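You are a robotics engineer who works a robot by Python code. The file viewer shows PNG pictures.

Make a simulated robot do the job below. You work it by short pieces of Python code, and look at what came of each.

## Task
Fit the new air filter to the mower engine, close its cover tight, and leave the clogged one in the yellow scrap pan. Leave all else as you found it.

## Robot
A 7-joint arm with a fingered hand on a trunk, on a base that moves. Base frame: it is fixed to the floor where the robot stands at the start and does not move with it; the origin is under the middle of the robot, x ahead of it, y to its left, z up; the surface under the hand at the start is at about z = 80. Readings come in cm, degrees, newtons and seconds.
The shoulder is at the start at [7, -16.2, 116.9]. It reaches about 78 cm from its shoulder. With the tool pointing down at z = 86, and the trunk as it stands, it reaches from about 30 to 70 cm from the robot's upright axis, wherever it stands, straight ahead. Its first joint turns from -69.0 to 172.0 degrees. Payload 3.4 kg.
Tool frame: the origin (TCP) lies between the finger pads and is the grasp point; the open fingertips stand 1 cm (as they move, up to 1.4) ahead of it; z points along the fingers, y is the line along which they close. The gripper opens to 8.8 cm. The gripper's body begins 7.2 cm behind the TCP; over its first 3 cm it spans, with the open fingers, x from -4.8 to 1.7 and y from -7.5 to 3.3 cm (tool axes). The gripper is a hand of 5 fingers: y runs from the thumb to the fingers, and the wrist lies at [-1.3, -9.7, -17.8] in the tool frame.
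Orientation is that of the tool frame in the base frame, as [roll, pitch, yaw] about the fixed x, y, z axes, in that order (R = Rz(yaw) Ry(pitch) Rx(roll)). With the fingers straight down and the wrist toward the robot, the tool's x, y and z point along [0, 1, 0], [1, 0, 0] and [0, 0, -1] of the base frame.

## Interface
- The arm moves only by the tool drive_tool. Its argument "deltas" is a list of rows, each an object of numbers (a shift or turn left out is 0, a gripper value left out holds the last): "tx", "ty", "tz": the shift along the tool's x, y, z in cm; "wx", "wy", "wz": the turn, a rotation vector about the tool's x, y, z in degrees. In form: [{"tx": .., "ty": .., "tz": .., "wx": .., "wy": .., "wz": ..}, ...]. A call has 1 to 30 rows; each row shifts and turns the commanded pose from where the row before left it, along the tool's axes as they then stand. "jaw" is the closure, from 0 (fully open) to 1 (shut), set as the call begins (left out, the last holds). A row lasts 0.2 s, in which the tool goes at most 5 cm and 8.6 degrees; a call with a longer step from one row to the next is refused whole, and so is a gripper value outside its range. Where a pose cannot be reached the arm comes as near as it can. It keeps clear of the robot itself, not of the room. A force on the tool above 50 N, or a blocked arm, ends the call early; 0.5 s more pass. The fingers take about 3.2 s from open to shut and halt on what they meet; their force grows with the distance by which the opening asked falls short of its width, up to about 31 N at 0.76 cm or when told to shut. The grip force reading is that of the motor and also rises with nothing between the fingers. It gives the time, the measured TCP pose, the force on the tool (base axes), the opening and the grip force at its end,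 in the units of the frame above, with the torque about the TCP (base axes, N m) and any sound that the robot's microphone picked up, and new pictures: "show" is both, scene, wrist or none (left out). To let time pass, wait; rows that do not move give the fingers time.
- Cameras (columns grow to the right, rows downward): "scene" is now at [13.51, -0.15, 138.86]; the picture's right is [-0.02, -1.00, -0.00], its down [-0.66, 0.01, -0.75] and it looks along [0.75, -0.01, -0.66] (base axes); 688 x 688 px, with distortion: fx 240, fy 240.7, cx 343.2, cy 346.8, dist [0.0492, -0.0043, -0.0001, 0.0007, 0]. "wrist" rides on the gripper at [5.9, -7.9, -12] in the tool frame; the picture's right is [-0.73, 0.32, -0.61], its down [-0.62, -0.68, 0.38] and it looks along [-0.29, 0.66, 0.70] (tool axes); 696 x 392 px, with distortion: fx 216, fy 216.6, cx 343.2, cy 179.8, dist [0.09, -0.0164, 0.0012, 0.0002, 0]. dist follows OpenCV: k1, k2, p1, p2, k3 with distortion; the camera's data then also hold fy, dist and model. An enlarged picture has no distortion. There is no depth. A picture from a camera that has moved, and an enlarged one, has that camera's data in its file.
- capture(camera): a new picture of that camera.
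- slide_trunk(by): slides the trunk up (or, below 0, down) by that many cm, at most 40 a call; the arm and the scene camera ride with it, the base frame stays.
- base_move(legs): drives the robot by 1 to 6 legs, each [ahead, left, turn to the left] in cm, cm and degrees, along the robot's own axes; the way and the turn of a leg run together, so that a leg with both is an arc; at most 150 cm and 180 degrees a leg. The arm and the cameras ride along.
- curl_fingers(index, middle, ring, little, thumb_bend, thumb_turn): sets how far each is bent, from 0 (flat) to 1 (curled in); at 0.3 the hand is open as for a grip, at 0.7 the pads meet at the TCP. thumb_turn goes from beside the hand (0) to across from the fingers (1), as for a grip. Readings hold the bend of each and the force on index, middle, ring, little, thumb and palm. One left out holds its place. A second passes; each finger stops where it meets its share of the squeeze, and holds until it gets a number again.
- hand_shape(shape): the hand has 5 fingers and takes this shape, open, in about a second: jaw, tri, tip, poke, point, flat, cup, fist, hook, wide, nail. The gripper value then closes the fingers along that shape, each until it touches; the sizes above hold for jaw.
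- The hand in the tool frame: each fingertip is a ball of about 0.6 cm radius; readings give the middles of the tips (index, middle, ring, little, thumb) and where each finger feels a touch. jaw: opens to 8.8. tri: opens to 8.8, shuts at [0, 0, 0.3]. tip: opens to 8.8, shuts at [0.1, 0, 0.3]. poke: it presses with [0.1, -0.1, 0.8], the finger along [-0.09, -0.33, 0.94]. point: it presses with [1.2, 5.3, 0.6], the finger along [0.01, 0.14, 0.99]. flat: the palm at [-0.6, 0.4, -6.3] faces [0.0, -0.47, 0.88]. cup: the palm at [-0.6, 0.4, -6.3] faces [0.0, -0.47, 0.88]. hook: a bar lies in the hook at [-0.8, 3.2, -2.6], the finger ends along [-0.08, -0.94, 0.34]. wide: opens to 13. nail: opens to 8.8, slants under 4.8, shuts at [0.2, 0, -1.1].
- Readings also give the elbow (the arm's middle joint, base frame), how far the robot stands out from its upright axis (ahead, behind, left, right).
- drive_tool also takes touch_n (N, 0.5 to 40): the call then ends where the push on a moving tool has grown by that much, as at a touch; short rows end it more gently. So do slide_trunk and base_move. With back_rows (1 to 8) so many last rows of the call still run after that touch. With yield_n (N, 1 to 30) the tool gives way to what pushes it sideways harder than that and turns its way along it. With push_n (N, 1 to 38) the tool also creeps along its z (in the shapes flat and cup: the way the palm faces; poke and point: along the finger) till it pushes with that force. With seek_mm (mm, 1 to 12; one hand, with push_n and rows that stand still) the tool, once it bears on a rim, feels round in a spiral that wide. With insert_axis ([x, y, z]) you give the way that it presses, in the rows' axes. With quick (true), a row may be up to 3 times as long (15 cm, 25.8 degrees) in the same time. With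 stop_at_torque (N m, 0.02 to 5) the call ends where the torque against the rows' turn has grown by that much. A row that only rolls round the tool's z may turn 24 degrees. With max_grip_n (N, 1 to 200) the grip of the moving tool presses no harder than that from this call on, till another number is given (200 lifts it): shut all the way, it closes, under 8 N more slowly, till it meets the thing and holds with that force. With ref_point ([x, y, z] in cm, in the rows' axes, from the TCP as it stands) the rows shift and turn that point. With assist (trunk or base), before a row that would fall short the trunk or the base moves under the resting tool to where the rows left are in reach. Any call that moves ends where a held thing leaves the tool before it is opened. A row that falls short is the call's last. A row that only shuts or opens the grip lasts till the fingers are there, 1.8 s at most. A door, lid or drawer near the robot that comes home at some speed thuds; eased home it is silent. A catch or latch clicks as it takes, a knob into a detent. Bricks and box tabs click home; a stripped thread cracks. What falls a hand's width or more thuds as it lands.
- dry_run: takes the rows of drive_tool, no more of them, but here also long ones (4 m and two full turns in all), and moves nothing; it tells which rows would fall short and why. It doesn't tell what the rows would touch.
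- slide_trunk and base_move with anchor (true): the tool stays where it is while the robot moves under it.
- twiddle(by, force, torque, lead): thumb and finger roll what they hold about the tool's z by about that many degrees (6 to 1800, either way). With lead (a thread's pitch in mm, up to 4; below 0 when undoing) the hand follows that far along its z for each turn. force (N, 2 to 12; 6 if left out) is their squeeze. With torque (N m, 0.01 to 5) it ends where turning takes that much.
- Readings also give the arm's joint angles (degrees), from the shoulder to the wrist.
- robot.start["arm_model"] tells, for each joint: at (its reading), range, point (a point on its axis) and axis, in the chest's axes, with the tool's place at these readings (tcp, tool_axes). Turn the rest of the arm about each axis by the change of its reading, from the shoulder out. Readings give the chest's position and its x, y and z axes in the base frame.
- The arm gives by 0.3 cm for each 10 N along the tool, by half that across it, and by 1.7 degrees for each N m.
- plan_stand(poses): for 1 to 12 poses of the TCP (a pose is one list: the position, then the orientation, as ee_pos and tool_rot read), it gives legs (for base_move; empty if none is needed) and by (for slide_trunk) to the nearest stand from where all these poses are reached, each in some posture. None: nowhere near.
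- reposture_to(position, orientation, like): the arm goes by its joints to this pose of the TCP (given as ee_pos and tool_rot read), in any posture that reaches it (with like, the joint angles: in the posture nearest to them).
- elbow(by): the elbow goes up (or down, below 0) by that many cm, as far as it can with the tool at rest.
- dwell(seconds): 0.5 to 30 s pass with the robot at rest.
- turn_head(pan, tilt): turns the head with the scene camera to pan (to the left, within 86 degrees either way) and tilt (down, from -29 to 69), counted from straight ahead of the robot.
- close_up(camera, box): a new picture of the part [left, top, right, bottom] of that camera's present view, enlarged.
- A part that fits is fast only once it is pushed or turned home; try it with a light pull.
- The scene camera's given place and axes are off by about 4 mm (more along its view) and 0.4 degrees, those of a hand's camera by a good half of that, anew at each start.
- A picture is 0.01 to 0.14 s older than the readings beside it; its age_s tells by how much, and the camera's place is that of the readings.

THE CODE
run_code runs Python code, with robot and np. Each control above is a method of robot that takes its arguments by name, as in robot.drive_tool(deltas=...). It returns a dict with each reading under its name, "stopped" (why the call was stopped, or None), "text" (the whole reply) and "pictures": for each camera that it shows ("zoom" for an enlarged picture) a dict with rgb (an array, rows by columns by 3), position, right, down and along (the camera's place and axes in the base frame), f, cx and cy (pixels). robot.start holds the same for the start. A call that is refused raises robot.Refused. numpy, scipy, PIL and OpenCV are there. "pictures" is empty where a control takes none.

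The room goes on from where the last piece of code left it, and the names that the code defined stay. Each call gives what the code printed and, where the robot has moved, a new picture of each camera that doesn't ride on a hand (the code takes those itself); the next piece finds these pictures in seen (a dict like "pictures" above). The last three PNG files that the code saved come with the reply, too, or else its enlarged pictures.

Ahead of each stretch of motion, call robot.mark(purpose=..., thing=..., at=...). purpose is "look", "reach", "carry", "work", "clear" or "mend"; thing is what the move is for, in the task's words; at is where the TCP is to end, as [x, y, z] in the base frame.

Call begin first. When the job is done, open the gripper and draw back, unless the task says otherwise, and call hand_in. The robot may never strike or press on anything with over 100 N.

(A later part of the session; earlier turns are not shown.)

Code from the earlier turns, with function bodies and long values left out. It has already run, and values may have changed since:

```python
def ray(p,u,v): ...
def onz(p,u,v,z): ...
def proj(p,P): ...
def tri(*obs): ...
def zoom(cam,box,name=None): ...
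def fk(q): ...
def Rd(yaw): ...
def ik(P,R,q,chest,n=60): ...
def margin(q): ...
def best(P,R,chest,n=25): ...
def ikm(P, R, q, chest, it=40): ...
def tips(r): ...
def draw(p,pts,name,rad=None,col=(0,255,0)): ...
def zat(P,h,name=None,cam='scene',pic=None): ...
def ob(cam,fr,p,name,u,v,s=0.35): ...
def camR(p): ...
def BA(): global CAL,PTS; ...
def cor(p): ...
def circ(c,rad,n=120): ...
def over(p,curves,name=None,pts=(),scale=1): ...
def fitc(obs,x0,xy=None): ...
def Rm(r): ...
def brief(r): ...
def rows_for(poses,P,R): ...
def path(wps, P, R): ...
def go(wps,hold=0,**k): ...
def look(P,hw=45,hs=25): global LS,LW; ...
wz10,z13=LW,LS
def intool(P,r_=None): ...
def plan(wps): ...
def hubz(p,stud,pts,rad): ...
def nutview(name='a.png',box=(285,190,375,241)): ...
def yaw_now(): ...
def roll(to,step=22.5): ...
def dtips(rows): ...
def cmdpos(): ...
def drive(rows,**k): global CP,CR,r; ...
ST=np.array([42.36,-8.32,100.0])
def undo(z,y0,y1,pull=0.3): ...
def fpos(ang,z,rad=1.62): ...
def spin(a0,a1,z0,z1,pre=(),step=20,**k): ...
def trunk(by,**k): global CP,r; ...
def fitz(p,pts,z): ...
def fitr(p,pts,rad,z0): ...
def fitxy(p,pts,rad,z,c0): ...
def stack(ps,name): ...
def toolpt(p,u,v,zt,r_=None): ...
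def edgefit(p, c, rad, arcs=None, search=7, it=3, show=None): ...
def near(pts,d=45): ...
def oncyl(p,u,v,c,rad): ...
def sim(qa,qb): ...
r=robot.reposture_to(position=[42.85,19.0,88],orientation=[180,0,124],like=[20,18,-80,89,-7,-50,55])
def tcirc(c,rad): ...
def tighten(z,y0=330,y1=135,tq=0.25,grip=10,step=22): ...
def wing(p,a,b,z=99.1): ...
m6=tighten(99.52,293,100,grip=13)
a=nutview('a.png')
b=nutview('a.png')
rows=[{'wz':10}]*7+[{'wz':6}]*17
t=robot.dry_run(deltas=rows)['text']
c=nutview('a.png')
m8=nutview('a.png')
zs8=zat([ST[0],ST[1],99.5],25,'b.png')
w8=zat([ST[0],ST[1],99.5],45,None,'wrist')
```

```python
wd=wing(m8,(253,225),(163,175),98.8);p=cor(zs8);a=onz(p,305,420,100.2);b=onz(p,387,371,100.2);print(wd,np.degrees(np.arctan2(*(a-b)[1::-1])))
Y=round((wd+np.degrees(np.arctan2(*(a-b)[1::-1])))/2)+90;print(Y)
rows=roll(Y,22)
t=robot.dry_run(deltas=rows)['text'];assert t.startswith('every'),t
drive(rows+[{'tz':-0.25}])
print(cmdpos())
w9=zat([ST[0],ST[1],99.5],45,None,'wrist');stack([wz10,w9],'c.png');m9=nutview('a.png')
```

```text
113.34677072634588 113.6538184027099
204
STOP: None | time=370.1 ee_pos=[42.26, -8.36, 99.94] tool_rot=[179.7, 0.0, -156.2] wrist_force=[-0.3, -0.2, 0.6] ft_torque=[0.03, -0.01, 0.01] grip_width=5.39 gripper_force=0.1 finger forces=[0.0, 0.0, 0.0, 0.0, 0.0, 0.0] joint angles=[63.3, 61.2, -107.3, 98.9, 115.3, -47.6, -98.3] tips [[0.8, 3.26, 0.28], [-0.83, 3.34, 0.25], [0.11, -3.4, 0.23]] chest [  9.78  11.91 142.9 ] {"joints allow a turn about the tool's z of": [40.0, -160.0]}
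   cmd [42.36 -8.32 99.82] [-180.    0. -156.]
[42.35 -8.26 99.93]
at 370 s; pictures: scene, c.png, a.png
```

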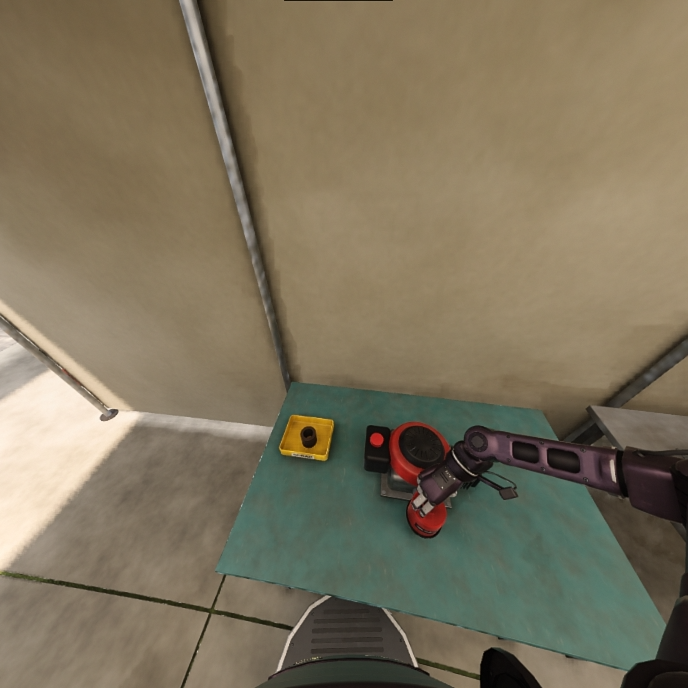

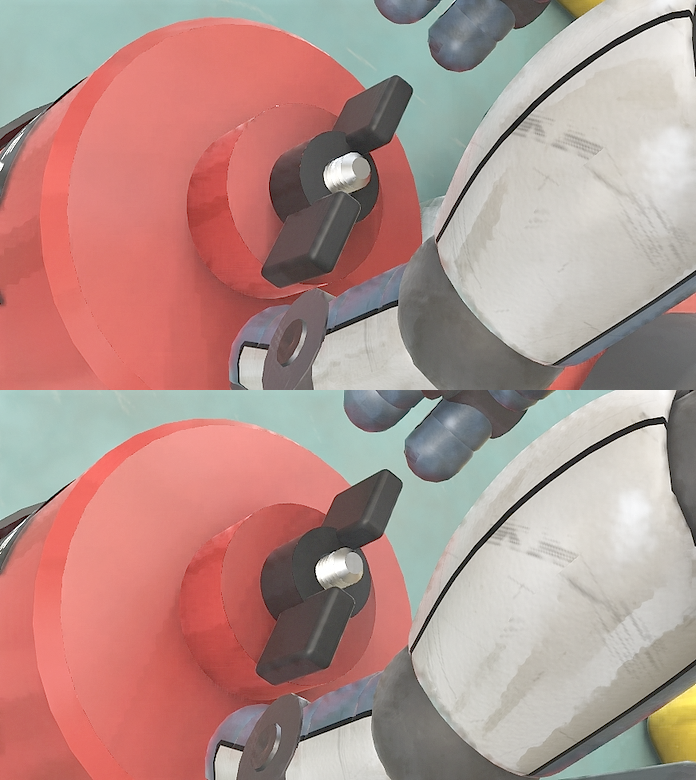

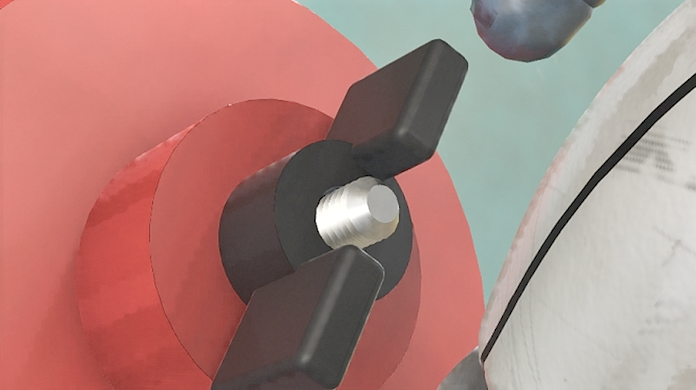

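```python
drive([{'tz':0.04,'tx':0.03}]*2+[{'tz':0}]*6,jaw=0.75,max_grip_n=20)
a=nutview('a.png')
rows=[{'wz':3}]*25
t=robot.dry_run(deltas=rows)['text'];assert t.startswith('every'),t
drive(rows,stop_at_torque=0.14);print(r['text'])
b=nutview('a.png');stack([a,b],'a.png');m10=(a,b)
```

```text
STOP: None | time=372.9 ee_pos=[42.56, -8.59, 99.88] tool_rot=[180.0, 0.0, -155.9] wrist_force=[1.4, -6.9, 1.9] ft_torque=[-0.02, 0.02, -0.01] grip_width=2.14 gripper_force=8.0 finger forces=[4.3, 3.2, 0.0, 0.0, 13.8, 0.1] joint angles=[63.4, 61.1, -107.3, 98.6, 115.0, -48.0, -98.4] tips [[0.69, 1.33, 0.16], [-0.82, 1.18, 0.18], [-0.01, -2.06, 0.28]] chest [ 10.02  11.72 142.92] {'mean force': [1.71, -7.96, 1.4], 'touch': [[0.41, 1.23, 0.28], [-0.41, 1.08, 0.41], None, None, [-0.01, -1.67, 0.32]], "joints allow a turn about the tool's z of": [40.0, -160.0]}
   cmd [42.31 -8.34 99.74] [-180.    0. -156.]
STOP: stopped in row 16: the held thing left the tool; the commanded pose is now the measured one | time=378.4 ee_pos=[41.77, -8.32, 99.92] tool_rot=[179.8, -0.4, 156.8] wrist_force=[-4.4, -2.5, 0.0] ft_torque=[0.04, -0.02, 0.06] grip_width=2.08 gripper_force=0.1 finger forces=[4.9, 1.0, 0.0, 0.1, 0.0, 0.0] joint angles=[65.7, 70.2, -119.4, 112.9, 78.5, -12.4, -29.5] tips [[0.7, 1.65, 0.29], [-0.74, 1.76, 0.41], [-0.01, -1.85, 0.25]] chest [  9.65  11.98 142.78] {'touch': [[0.23, 1.88, 0.11], [-0.25, 1.54, 0.35], None, None, None], "joints allow a turn about the tool's z of": [0.0, 0.0], 'stopped in row 16': 'the held thing left the tool; the commanded pose is now the measured one'}
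   cmd [41.99 -8.33 99.78] [180.    -0.   156.81]
time: 378.4
ee_pos: [41.77, -8.32, 99.92]
tool_rot: [179.8, -0.4, 156.8]
wrist_force: [-4.4, -2.5, 0.0]
ft_torque: [0.04, -0.02, 0.06]
grip_width: 2.08
gripper_force: 0.1
shape: tri
bend: [0.6, 0.59, 0.95, 0.96, 0.61, 1.0]
finger forces: [4.9, 1.0, 0.0, 0.1, 0.0, 0.0]
fingertips: [[0.7, 1.65, 0.29], [-0.74, 1.76, 0.41], [-2.1, -0.62, -4.7], [-3.1, -0.66, -5.24], [-0.01, -1.85, 0.25]]
touch: [[0.23, 1.88, 0.11], [-0.25, 1.54, 0.35], -, -, -]
joint angles: [65.7, 70.2, -119.4, 112.9, 78.5, -12.4, -29.5]
elbow: [27.69, -31.89, 136.26]
joints allow a turn about the tool's z of: [0.0, 0.0]
trunk travel left (down, up): [-91.4, 2.6]
robot x, y, heading: [9.89, 12.3, 0.0]
stands out: [37.6, 26.1, 26.1, 51.8]
chest position: [9.65, 11.98, 142.78]
chest axes: [[1.0, 0.0001, 0.0005], [-0.0001, 1.0, 0.0025], [-0.0005, -0.0025, 1.0]]
head pan, tilt: [-0.9, 41.4]
stopped in row 16: the held thing left the tool; the commanded pose is now the measured one
at 378 s; pictures: scene, a.png
```

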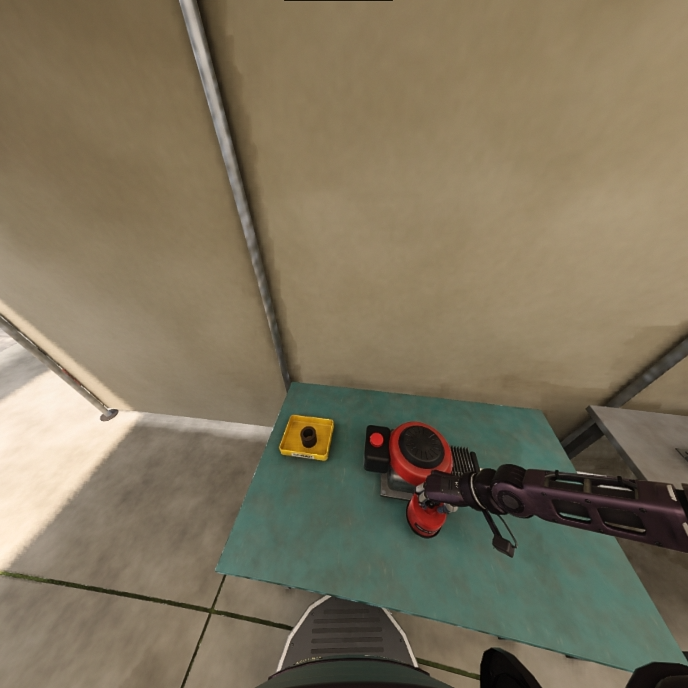

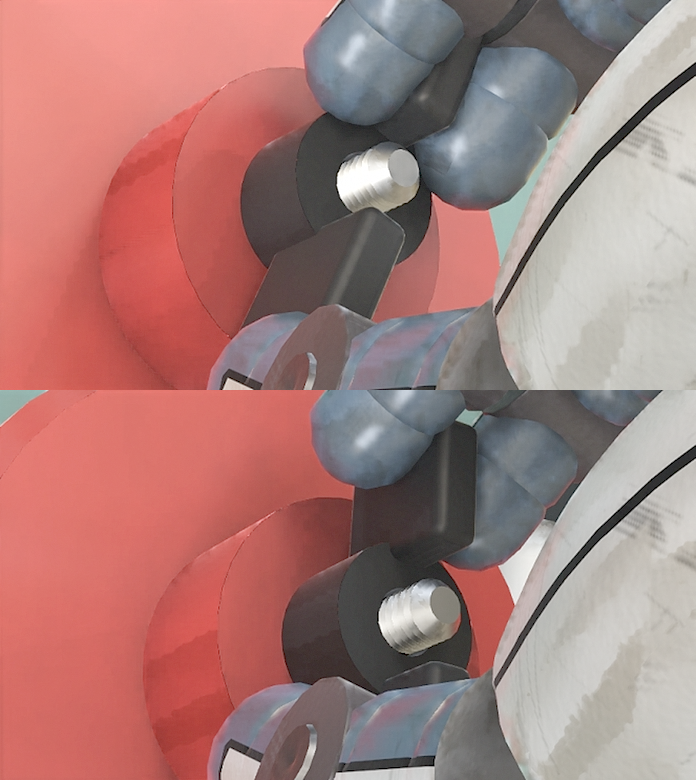

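```python
wd=wing(m10[1],(353,168),(355,95),98.8);p=cor(m10[1]);a=onz(p,458,40,100.25);b=onz(p,445,212,100.1);print(wd,np.degrees(np.arctan2(*(a-b)[1::-1])))
CR=Rm(r);CP=cmdpos();print(CP)
drive([{'tz':0}]*3+plan([([ST[0],ST[1],99.9],157,0.15)]),jaw=0.38)
m11=nutview('a.png');zs9=zat([ST[0],ST[1],99.5],25,'b.png');print(cmdpos())
```

```text
90.62476540061606 89.0577549366997
[41.98 -8.31 99.79]
STOP: None | time=381.2 ee_pos=[42.45, -8.4, 99.79] tool_rot=[-180.0, 0.0, 156.9] wrist_force=[-1.6, -0.8, -0.1] ft_torque=[-0.01, 0.02, -0.02] grip_width=5.6 gripper_force=0.1 finger forces=[0.0, 0.0, 0.1, 0.1, 0.0, 0.1] joint angles=[66.0, 69.8, -119.1, 112.5, 77.6, -12.7, -28.6] tips [[0.69, 3.41, 0.28], [-0.7, 3.25, 0.3], [0.0, -3.41, 0.38]] chest [  9.85  12.12 142.8 ] {"joints allow a turn about the tool's z of": [0.0, 0.0]}
   cmd [42.36 -8.32 99.9 ] [180.   0. 157.]
[42.36 -8.31 99.92]
at 381 s; pictures: scene, a.png, b.png
```

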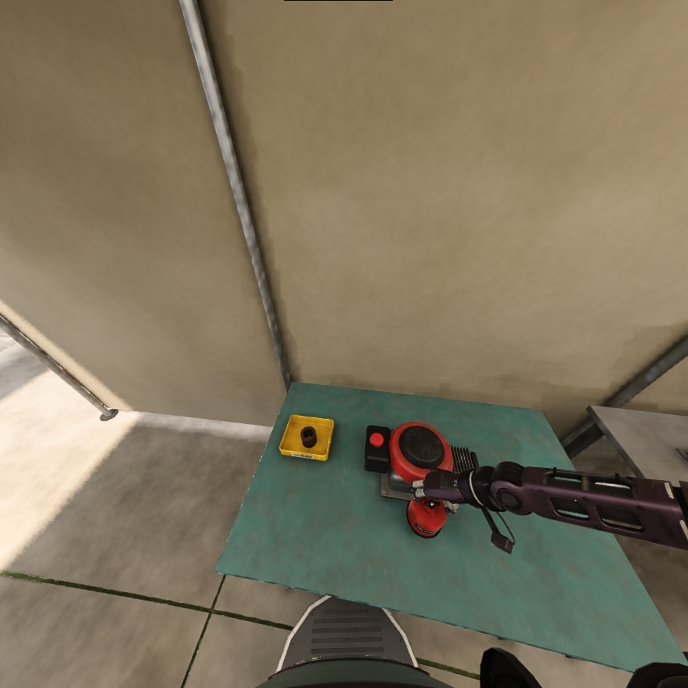

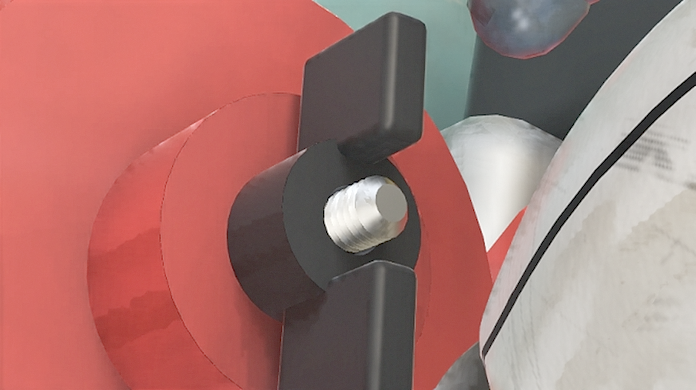

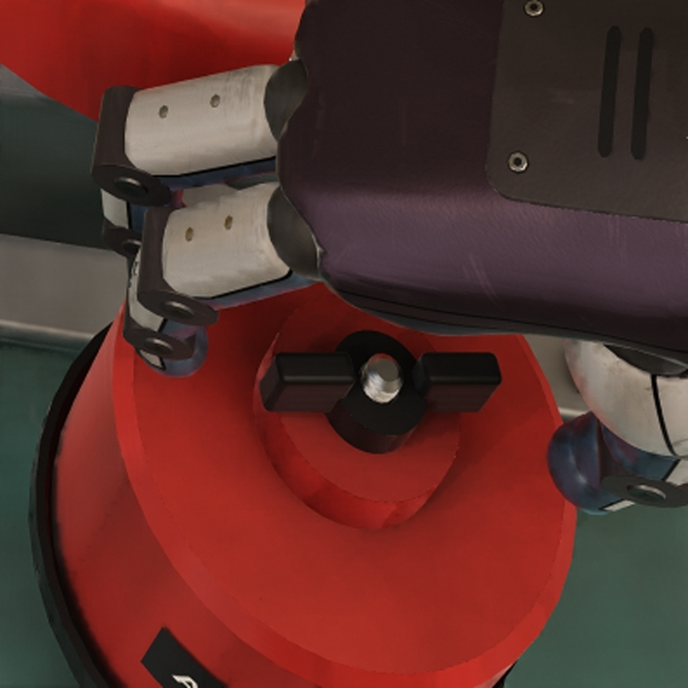

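```python
rows=roll(245,22.5)
t=robot.dry_run(deltas=rows)['text'];assert t.startswith('every'),t
drive(rows)
e=np.array([-0.3,-0.03,0]);C=np.array([ST[0],ST[1],99.8])
go([(C-Rd(245)@e,245,0.12)],hold=4,jaw=0.79,max_grip_n=28)
a=nutview('a.png')
def about(y0,y1,step):
    n=int(np.ceil(abs(y1-y0)/step));return rows_for([(C-Rd(y)@e,Rd(y)) for y in np.linspace(y0,y1,n+1)[1:]],CP,CR)
rows=about(245,195,2.5)
t=robot.dry_run(deltas=rows)['text'];assert t.startswith('every'),t
drive(rows,stop_at_torque=0.22);print(r['text'])
b=nutview('a.png');stack([a,b],'a.png');m12=(a,b)
```

```text
STOP: None | time=382.9 ee_pos=[42.49, -8.43, 99.78] tool_rot=[179.9, 0.1, -115.1] wrist_force=[0.5, 0.4, -0.5] ft_torque=[-0.01, 0.01, -0.04] grip_width=5.6 gripper_force=0.0 finger forces=[0.1, 0.0, 0.0, 0.0, 0.0, 0.0] joint angles=[68.9, 49.5, -112.0, 92.7, 110.1, -68.5, -122.4] tips [[0.69, 3.41, 0.28], [-0.7, 3.25, 0.3], [0.0, -3.41, 0.38]] chest [  9.88  12.11 142.84] {"joints allow a turn about the tool's z of": [80.0, -120.0]}
   cmd [42.36 -8.32 99.9 ] [-180.    0. -115.]
STOP: None | time=384.4 ee_pos=[42.32, -8.55, 99.77] tool_rot=[180.0, 0.0, -115.1] wrist_force=[1.1, 0.6, 0.1] ft_torque=[-0.01, 0.04, 0.01] grip_width=1.69 gripper_force=0.1 finger forces=[0.1, 0.0, 0.1, 0.1, 0.1, 0.1] joint angles=[68.8, 49.8, -112.1, 92.9, 109.9, -68.4, -122.4] tips [[0.65, 1.44, 0.36], [-0.67, 1.51, 0.38], [-0.03, -1.65, 0.28]] chest [  9.92  12.07 142.78] {'mean force': [0.35, 0.06, -0.25], "joints allow a turn about the tool's z of": [80.0, -120.0]}
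   cmd [42.21 -8.58 99.8 ] [-180.    0. -115.]
STOP: None | time=390.1 ee_pos=[42.0, -8.35, 99.78] tool_rot=[-180.0, -0.2, -164.9] wrist_force=[-2.9, -0.2, -0.7] ft_torque=[0.02, 0.05, 0.17] grip_width=1.82 gripper_force=1.1 finger forces=[0.1, 7.2, 0.0, 0.0, 4.3, 0.0] joint angles=[63.3, 63.7, -108.9, 101.6, 114.9, -41.4, -91.8] tips [[0.65, 1.44, 0.36], [-0.69, 1.86, 0.42], [-0.36, -1.74, 0.19]] chest [  9.74  12.03 142.69] {'touch': [None, [-1.0, 1.54, 0.43], None, None, [0.03, -1.54, 0.22]], "joints allow a turn about the tool's z of": [30.0, -170.0]}
   cmd [42.06 -8.37 99.8 ] [-180.    0. -165.]
time: 390.1
ee_pos: [42.0, -8.35, 99.78]
tool_rot: [-180.0, -0.2, -164.9]
wrist_force: [-2.9, -0.2, -0.7]
ft_torque: [0.02, 0.05, 0.17]
grip_width: 1.82
gripper_force: 1.1
shape: tri
bend: [0.63, 0.59, 0.97, 0.98, 0.62, 1.0]
finger forces: [0.1, 7.2, 0.0, 0.0, 4.3, 0.0]
fingertips: [[0.65, 1.44, 0.36], [-0.69, 1.86, 0.42], [-2.11, -0.49, -4.85], [-3.18, -0.69, -5.39], [-0.36, -1.74, 0.19]]
touch: [-, [-1.0, 1.54, 0.43], -, -, [0.03, -1.54, 0.22]]
joint angles: [63.3, 63.7, -108.9, 101.6, 114.9, -41.4, -91.8]
elbow: [30.87, -30.19, 134.56]
joints allow a turn about the tool's z of: [30.0, -170.0]
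trunk travel left (down, up): [-91.5, 2.5]
robot x, y, heading: [9.89, 12.3, 0.0]
stands out: [40.7, 26.1, 26.1, 49.9]
chest position: [9.74, 12.03, 142.69]
chest axes: [[1.0, 0.0001, 0.0004], [-0.0001, 1.0, 0.0021], [-0.0004, -0.0021, 1.0]]
head pan, tilt: [-0.9, 41.4]
at 390 s; pictures: scene, a.png
```

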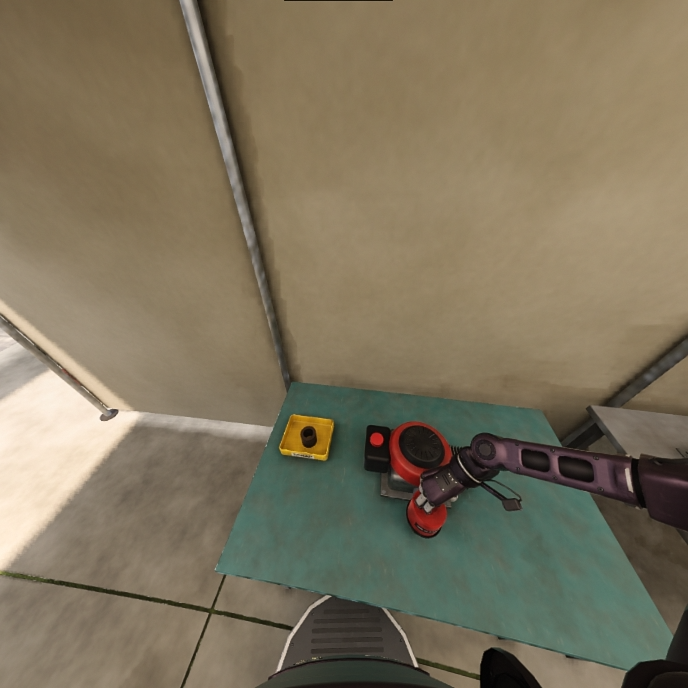

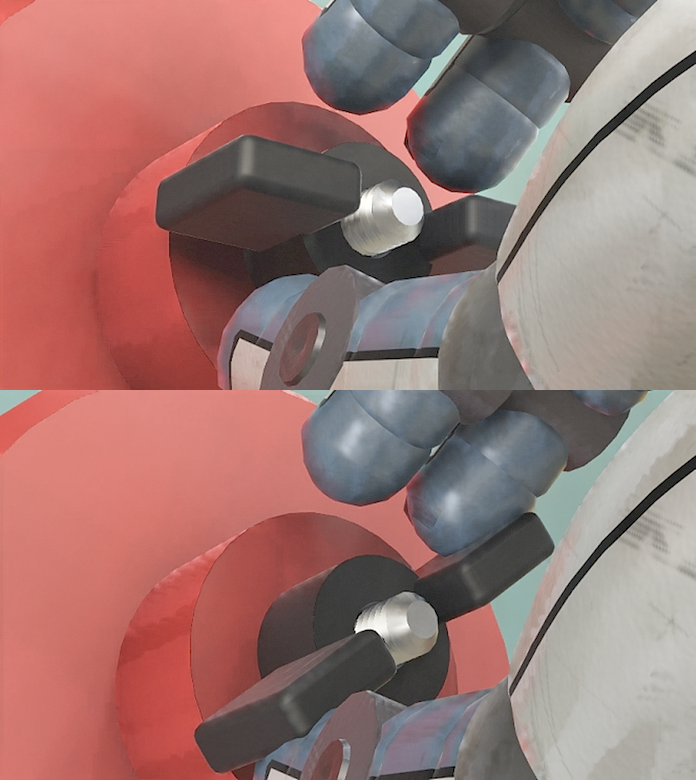

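```python
def wing2(p,a,b): 
    p=cor(p);a=onz(p,*a,100.25);b=onz(p,*b,100.25);return np.degrees(np.arctan2(*(a-b)[1::-1]))%180,np.linalg.norm(a-b)
print(wing2(m12[1],(540,138),(297,322)))
drive(about(195,186,1.5),stop_at_torque=0.1,jaw=0.83);print(r['text'])
c=nutview('a.png');stack([m12[1],c],'a.png');m13=c
```

```text
(np.float64(79.02426793405044), np.float64(3.5562654484483343))
STOP: None | time=391.9 ee_pos=[41.94, -8.42, 99.76] tool_rot=[179.8, -0.3, -173.5] wrist_force=[-2.9, 0.0, -0.1] ft_torque=[-0.03, 0.0, 0.27] grip_width=1.59 gripper_force=3.3 finger forces=[0.1, 8.8, 0.0, 0.0, 5.9, 0.1] joint angles=[64.2, 65.5, -111.6, 103.9, 114.9, -34.3, -85.6] tips [[0.63, 1.17, 0.33], [-0.53, 1.71, 0.43], [-0.55, -1.4, 0.23]] chest [  9.67  12.13 142.74] {'touch': [None, [-0.86, 1.55, 0.5], None, None, [-0.21, -1.29, 0.02]], "joints allow a turn about the tool's z of": [20.0, -180.0]}
   cmd [42.06 -8.32 99.8 ] [ 180.    0. -174.]
time: 391.9
ee_pos: [41.94, -8.42, 99.76]
tool_rot: [179.8, -0.3, -173.5]
wrist_force: [-2.9, 0.0, -0.1]
ft_torque: [-0.03, 0.0, 0.27]
grip_width: 1.59
gripper_force: 3.3
shape: tri
bend: [0.65, 0.59, 0.98, 0.99, 0.63, 1.0]
finger forces: [0.1, 8.8, 0.0, 0.0, 5.9, 0.1]
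fingertips: [[0.63, 1.17, 0.33], [-0.53, 1.71, 0.43], [-2.09, -0.61, -5.03], [-2.98, -0.63, -5.51], [-0.55, -1.4, 0.23]]
touch: [-, [-0.86, 1.55, 0.5], -, -, [-0.21, -1.29, 0.02]]
joint angles: [64.2, 65.5, -111.6, 103.9, 114.9, -34.3, -85.6]
elbow: [29.89, -31.14, 135.3]
joints allow a turn about the tool's z of: [20.0, -180.0]
trunk travel left (down, up): [-91.5, 2.5]
robot x, y, heading: [9.89, 12.3, 0.0]
stands out: [39.2, 26.1, 26.1, 50.4]
chest position: [9.67, 12.13, 142.74]
chest axes: [[1.0, 0.0001, 0.0003], [-0.0001, 1.0, 0.0019], [-0.0003, -0.0019, 1.0]]
head pan, tilt: [-0.9, 41.4]
at 392 s; pictures: scene, a.png
```

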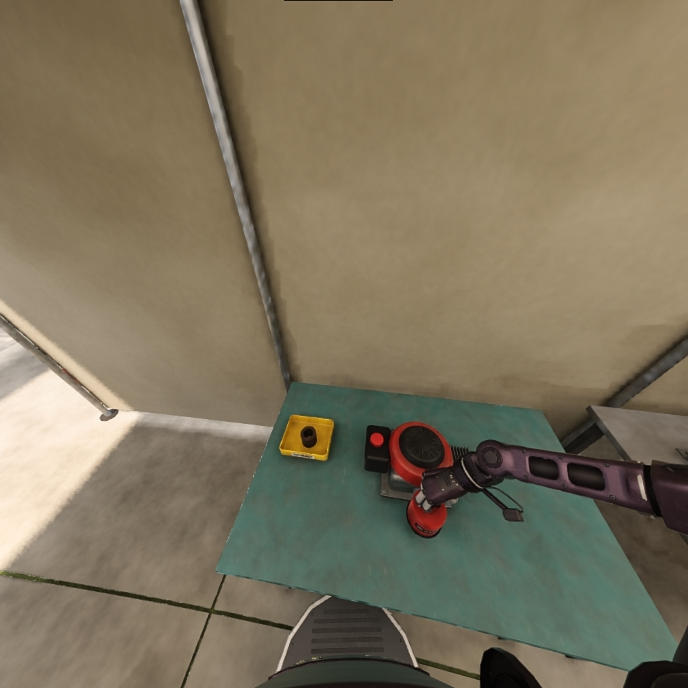

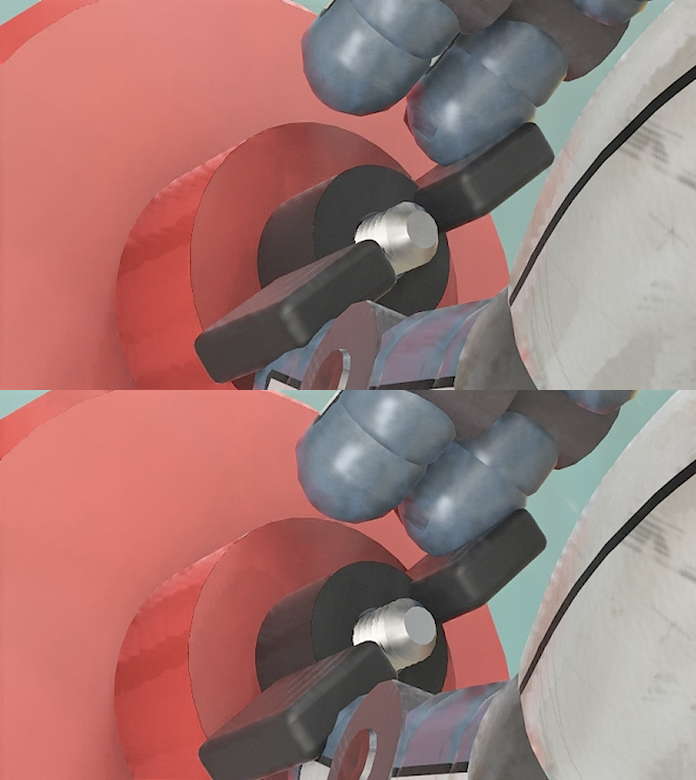

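```python
print(wing2(m13,(532,132),(300,326)))
robot.mark(purpose='clear',thing='wing nut of the air filter cover',at=[41,-22,110])
drive([{'wz':-2}]*3+[{'tz':0}]*2+[{'tz':-0.6},{'tz':-1.5},{'tz':-2}],jaw=0.0)
rows=plan([([42,-12,108],176,3),([41,-22,110],160,3)])
t=robot.dry_run(deltas=rows)['text'];print(t);assert t.startswith('every')
drive(rows)
zE=zat([42.1,-9,95],32,'a.png');zE2=zat([60,5,85],110,'b.png');wE=zat([ST[0],ST[1],96],40,'c.png','wrist')
```

```text
(np.float64(72.70386439455437), np.float64(3.4905371124951796))
STOP: None | time=393.9 ee_pos=[41.93, -8.41, 103.9] tool_rot=[180.0, 0.0, -168.1] wrist_force=[-1.3, 0.5, -0.4] ft_torque=[0.0, -0.01, -0.01] grip_width=8.69 gripper_force=0.1 finger forces=[0.0, 0.0, 0.0, 0.1, 0.0, 0.0] joint angles=[69.0, 68.6, -109.4, 109.1, 112.4, -42.3, -83.7] tips [[0.71, 4.77, 0.3], [-0.76, 5.02, 0.32], [0.01, -5.12, 0.08]] chest [  9.72  12.11 142.74] {"joints allow a turn about the tool's z of": [30.0, -170.0]}
   cmd [ 42.06  -8.32 103.9 ] [ 180.    0. -168.]
every row is in reach
fingertips at the last pose, as now bent (base frame): [[42.0, -17.3, 109.8], [43.5, -17.6, 109.8], [42.8, -23.3, 114.8], [43.6, -23.7, 115.3], [39.2, -26.8, 110.0]]
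STOP: None | time=395.6 ee_pos=[40.93, -22.25, 110.2] tool_rot=[179.9, 0.0, 160.1] wrist_force=[0.8, -0.1, -0.2] ft_torque=[0.0, -0.01, -0.02] grip_width=8.69 gripper_force=0.1 finger forces=[0.1, 0.1, 0.0, 0.1, 0.1, 0.0] joint angles=[70.6, 94.4, -103.5, 108.2, 124.6, -43.8, -82.8] tips [[0.71, 4.77, 0.3], [-0.76, 5.02, 0.32], [0.01, -5.12, 0.08]] chest [  9.73  12.   142.84] {"joints allow a turn about the tool's z of": [30.0, -120.0]}
   cmd [ 41. -22. 110.] [180.   0. 160.]
at 396 s; pictures: scene, a.png, b.png, c.png
```

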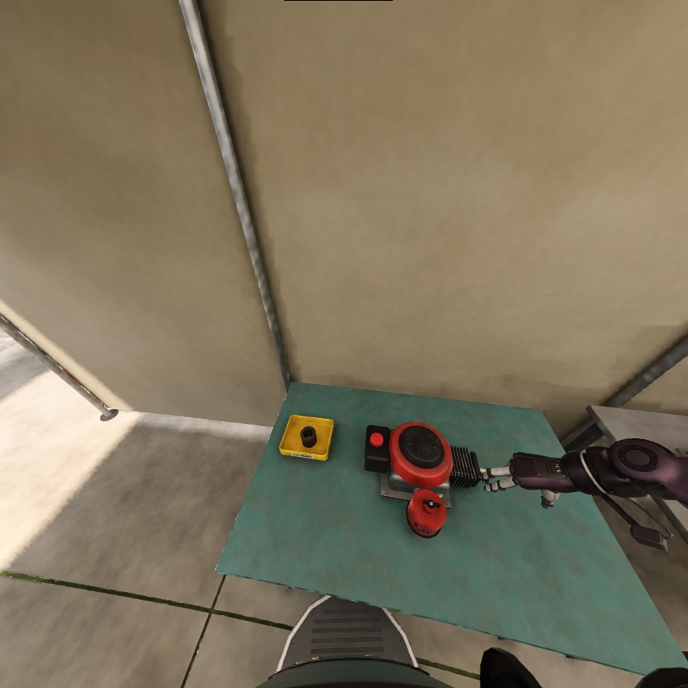

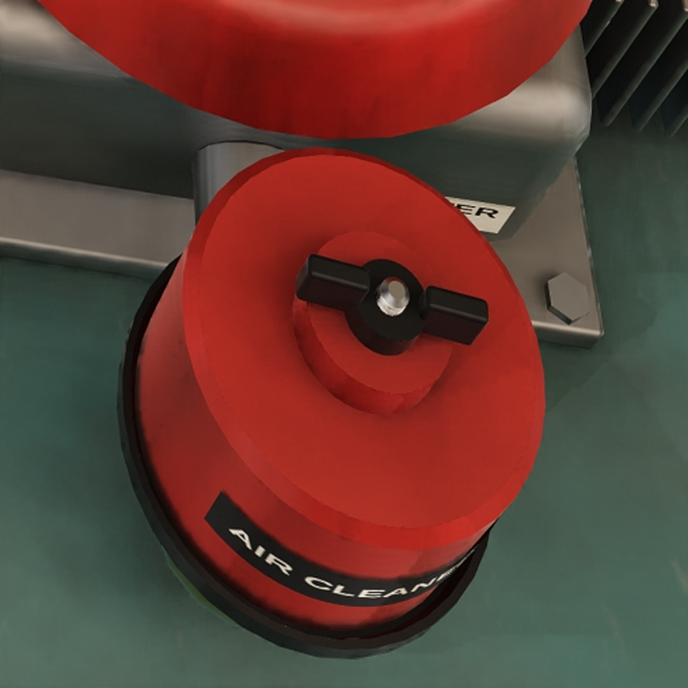

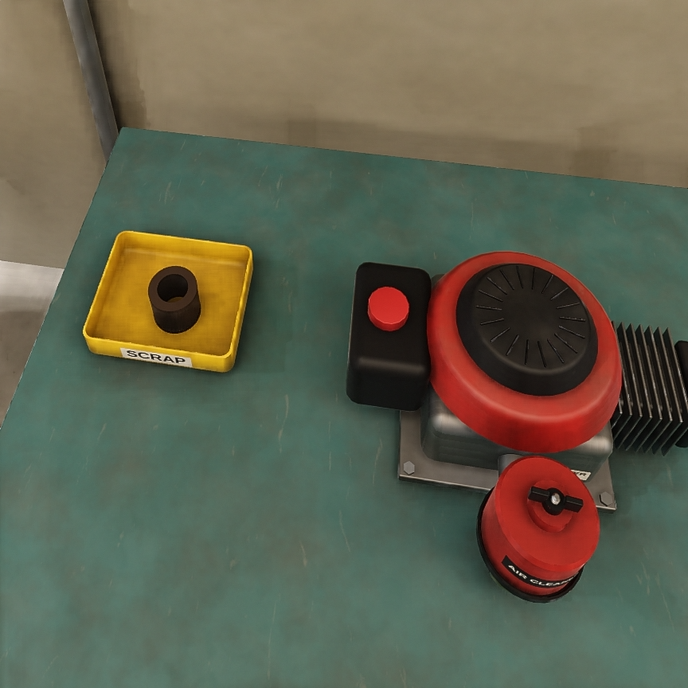

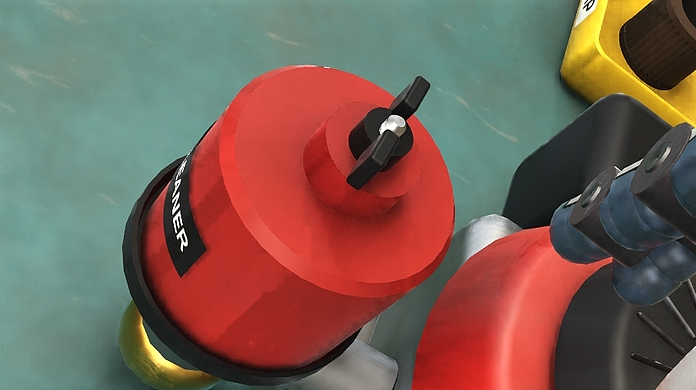

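Request:
hand_in()

```text
Handed in.
```

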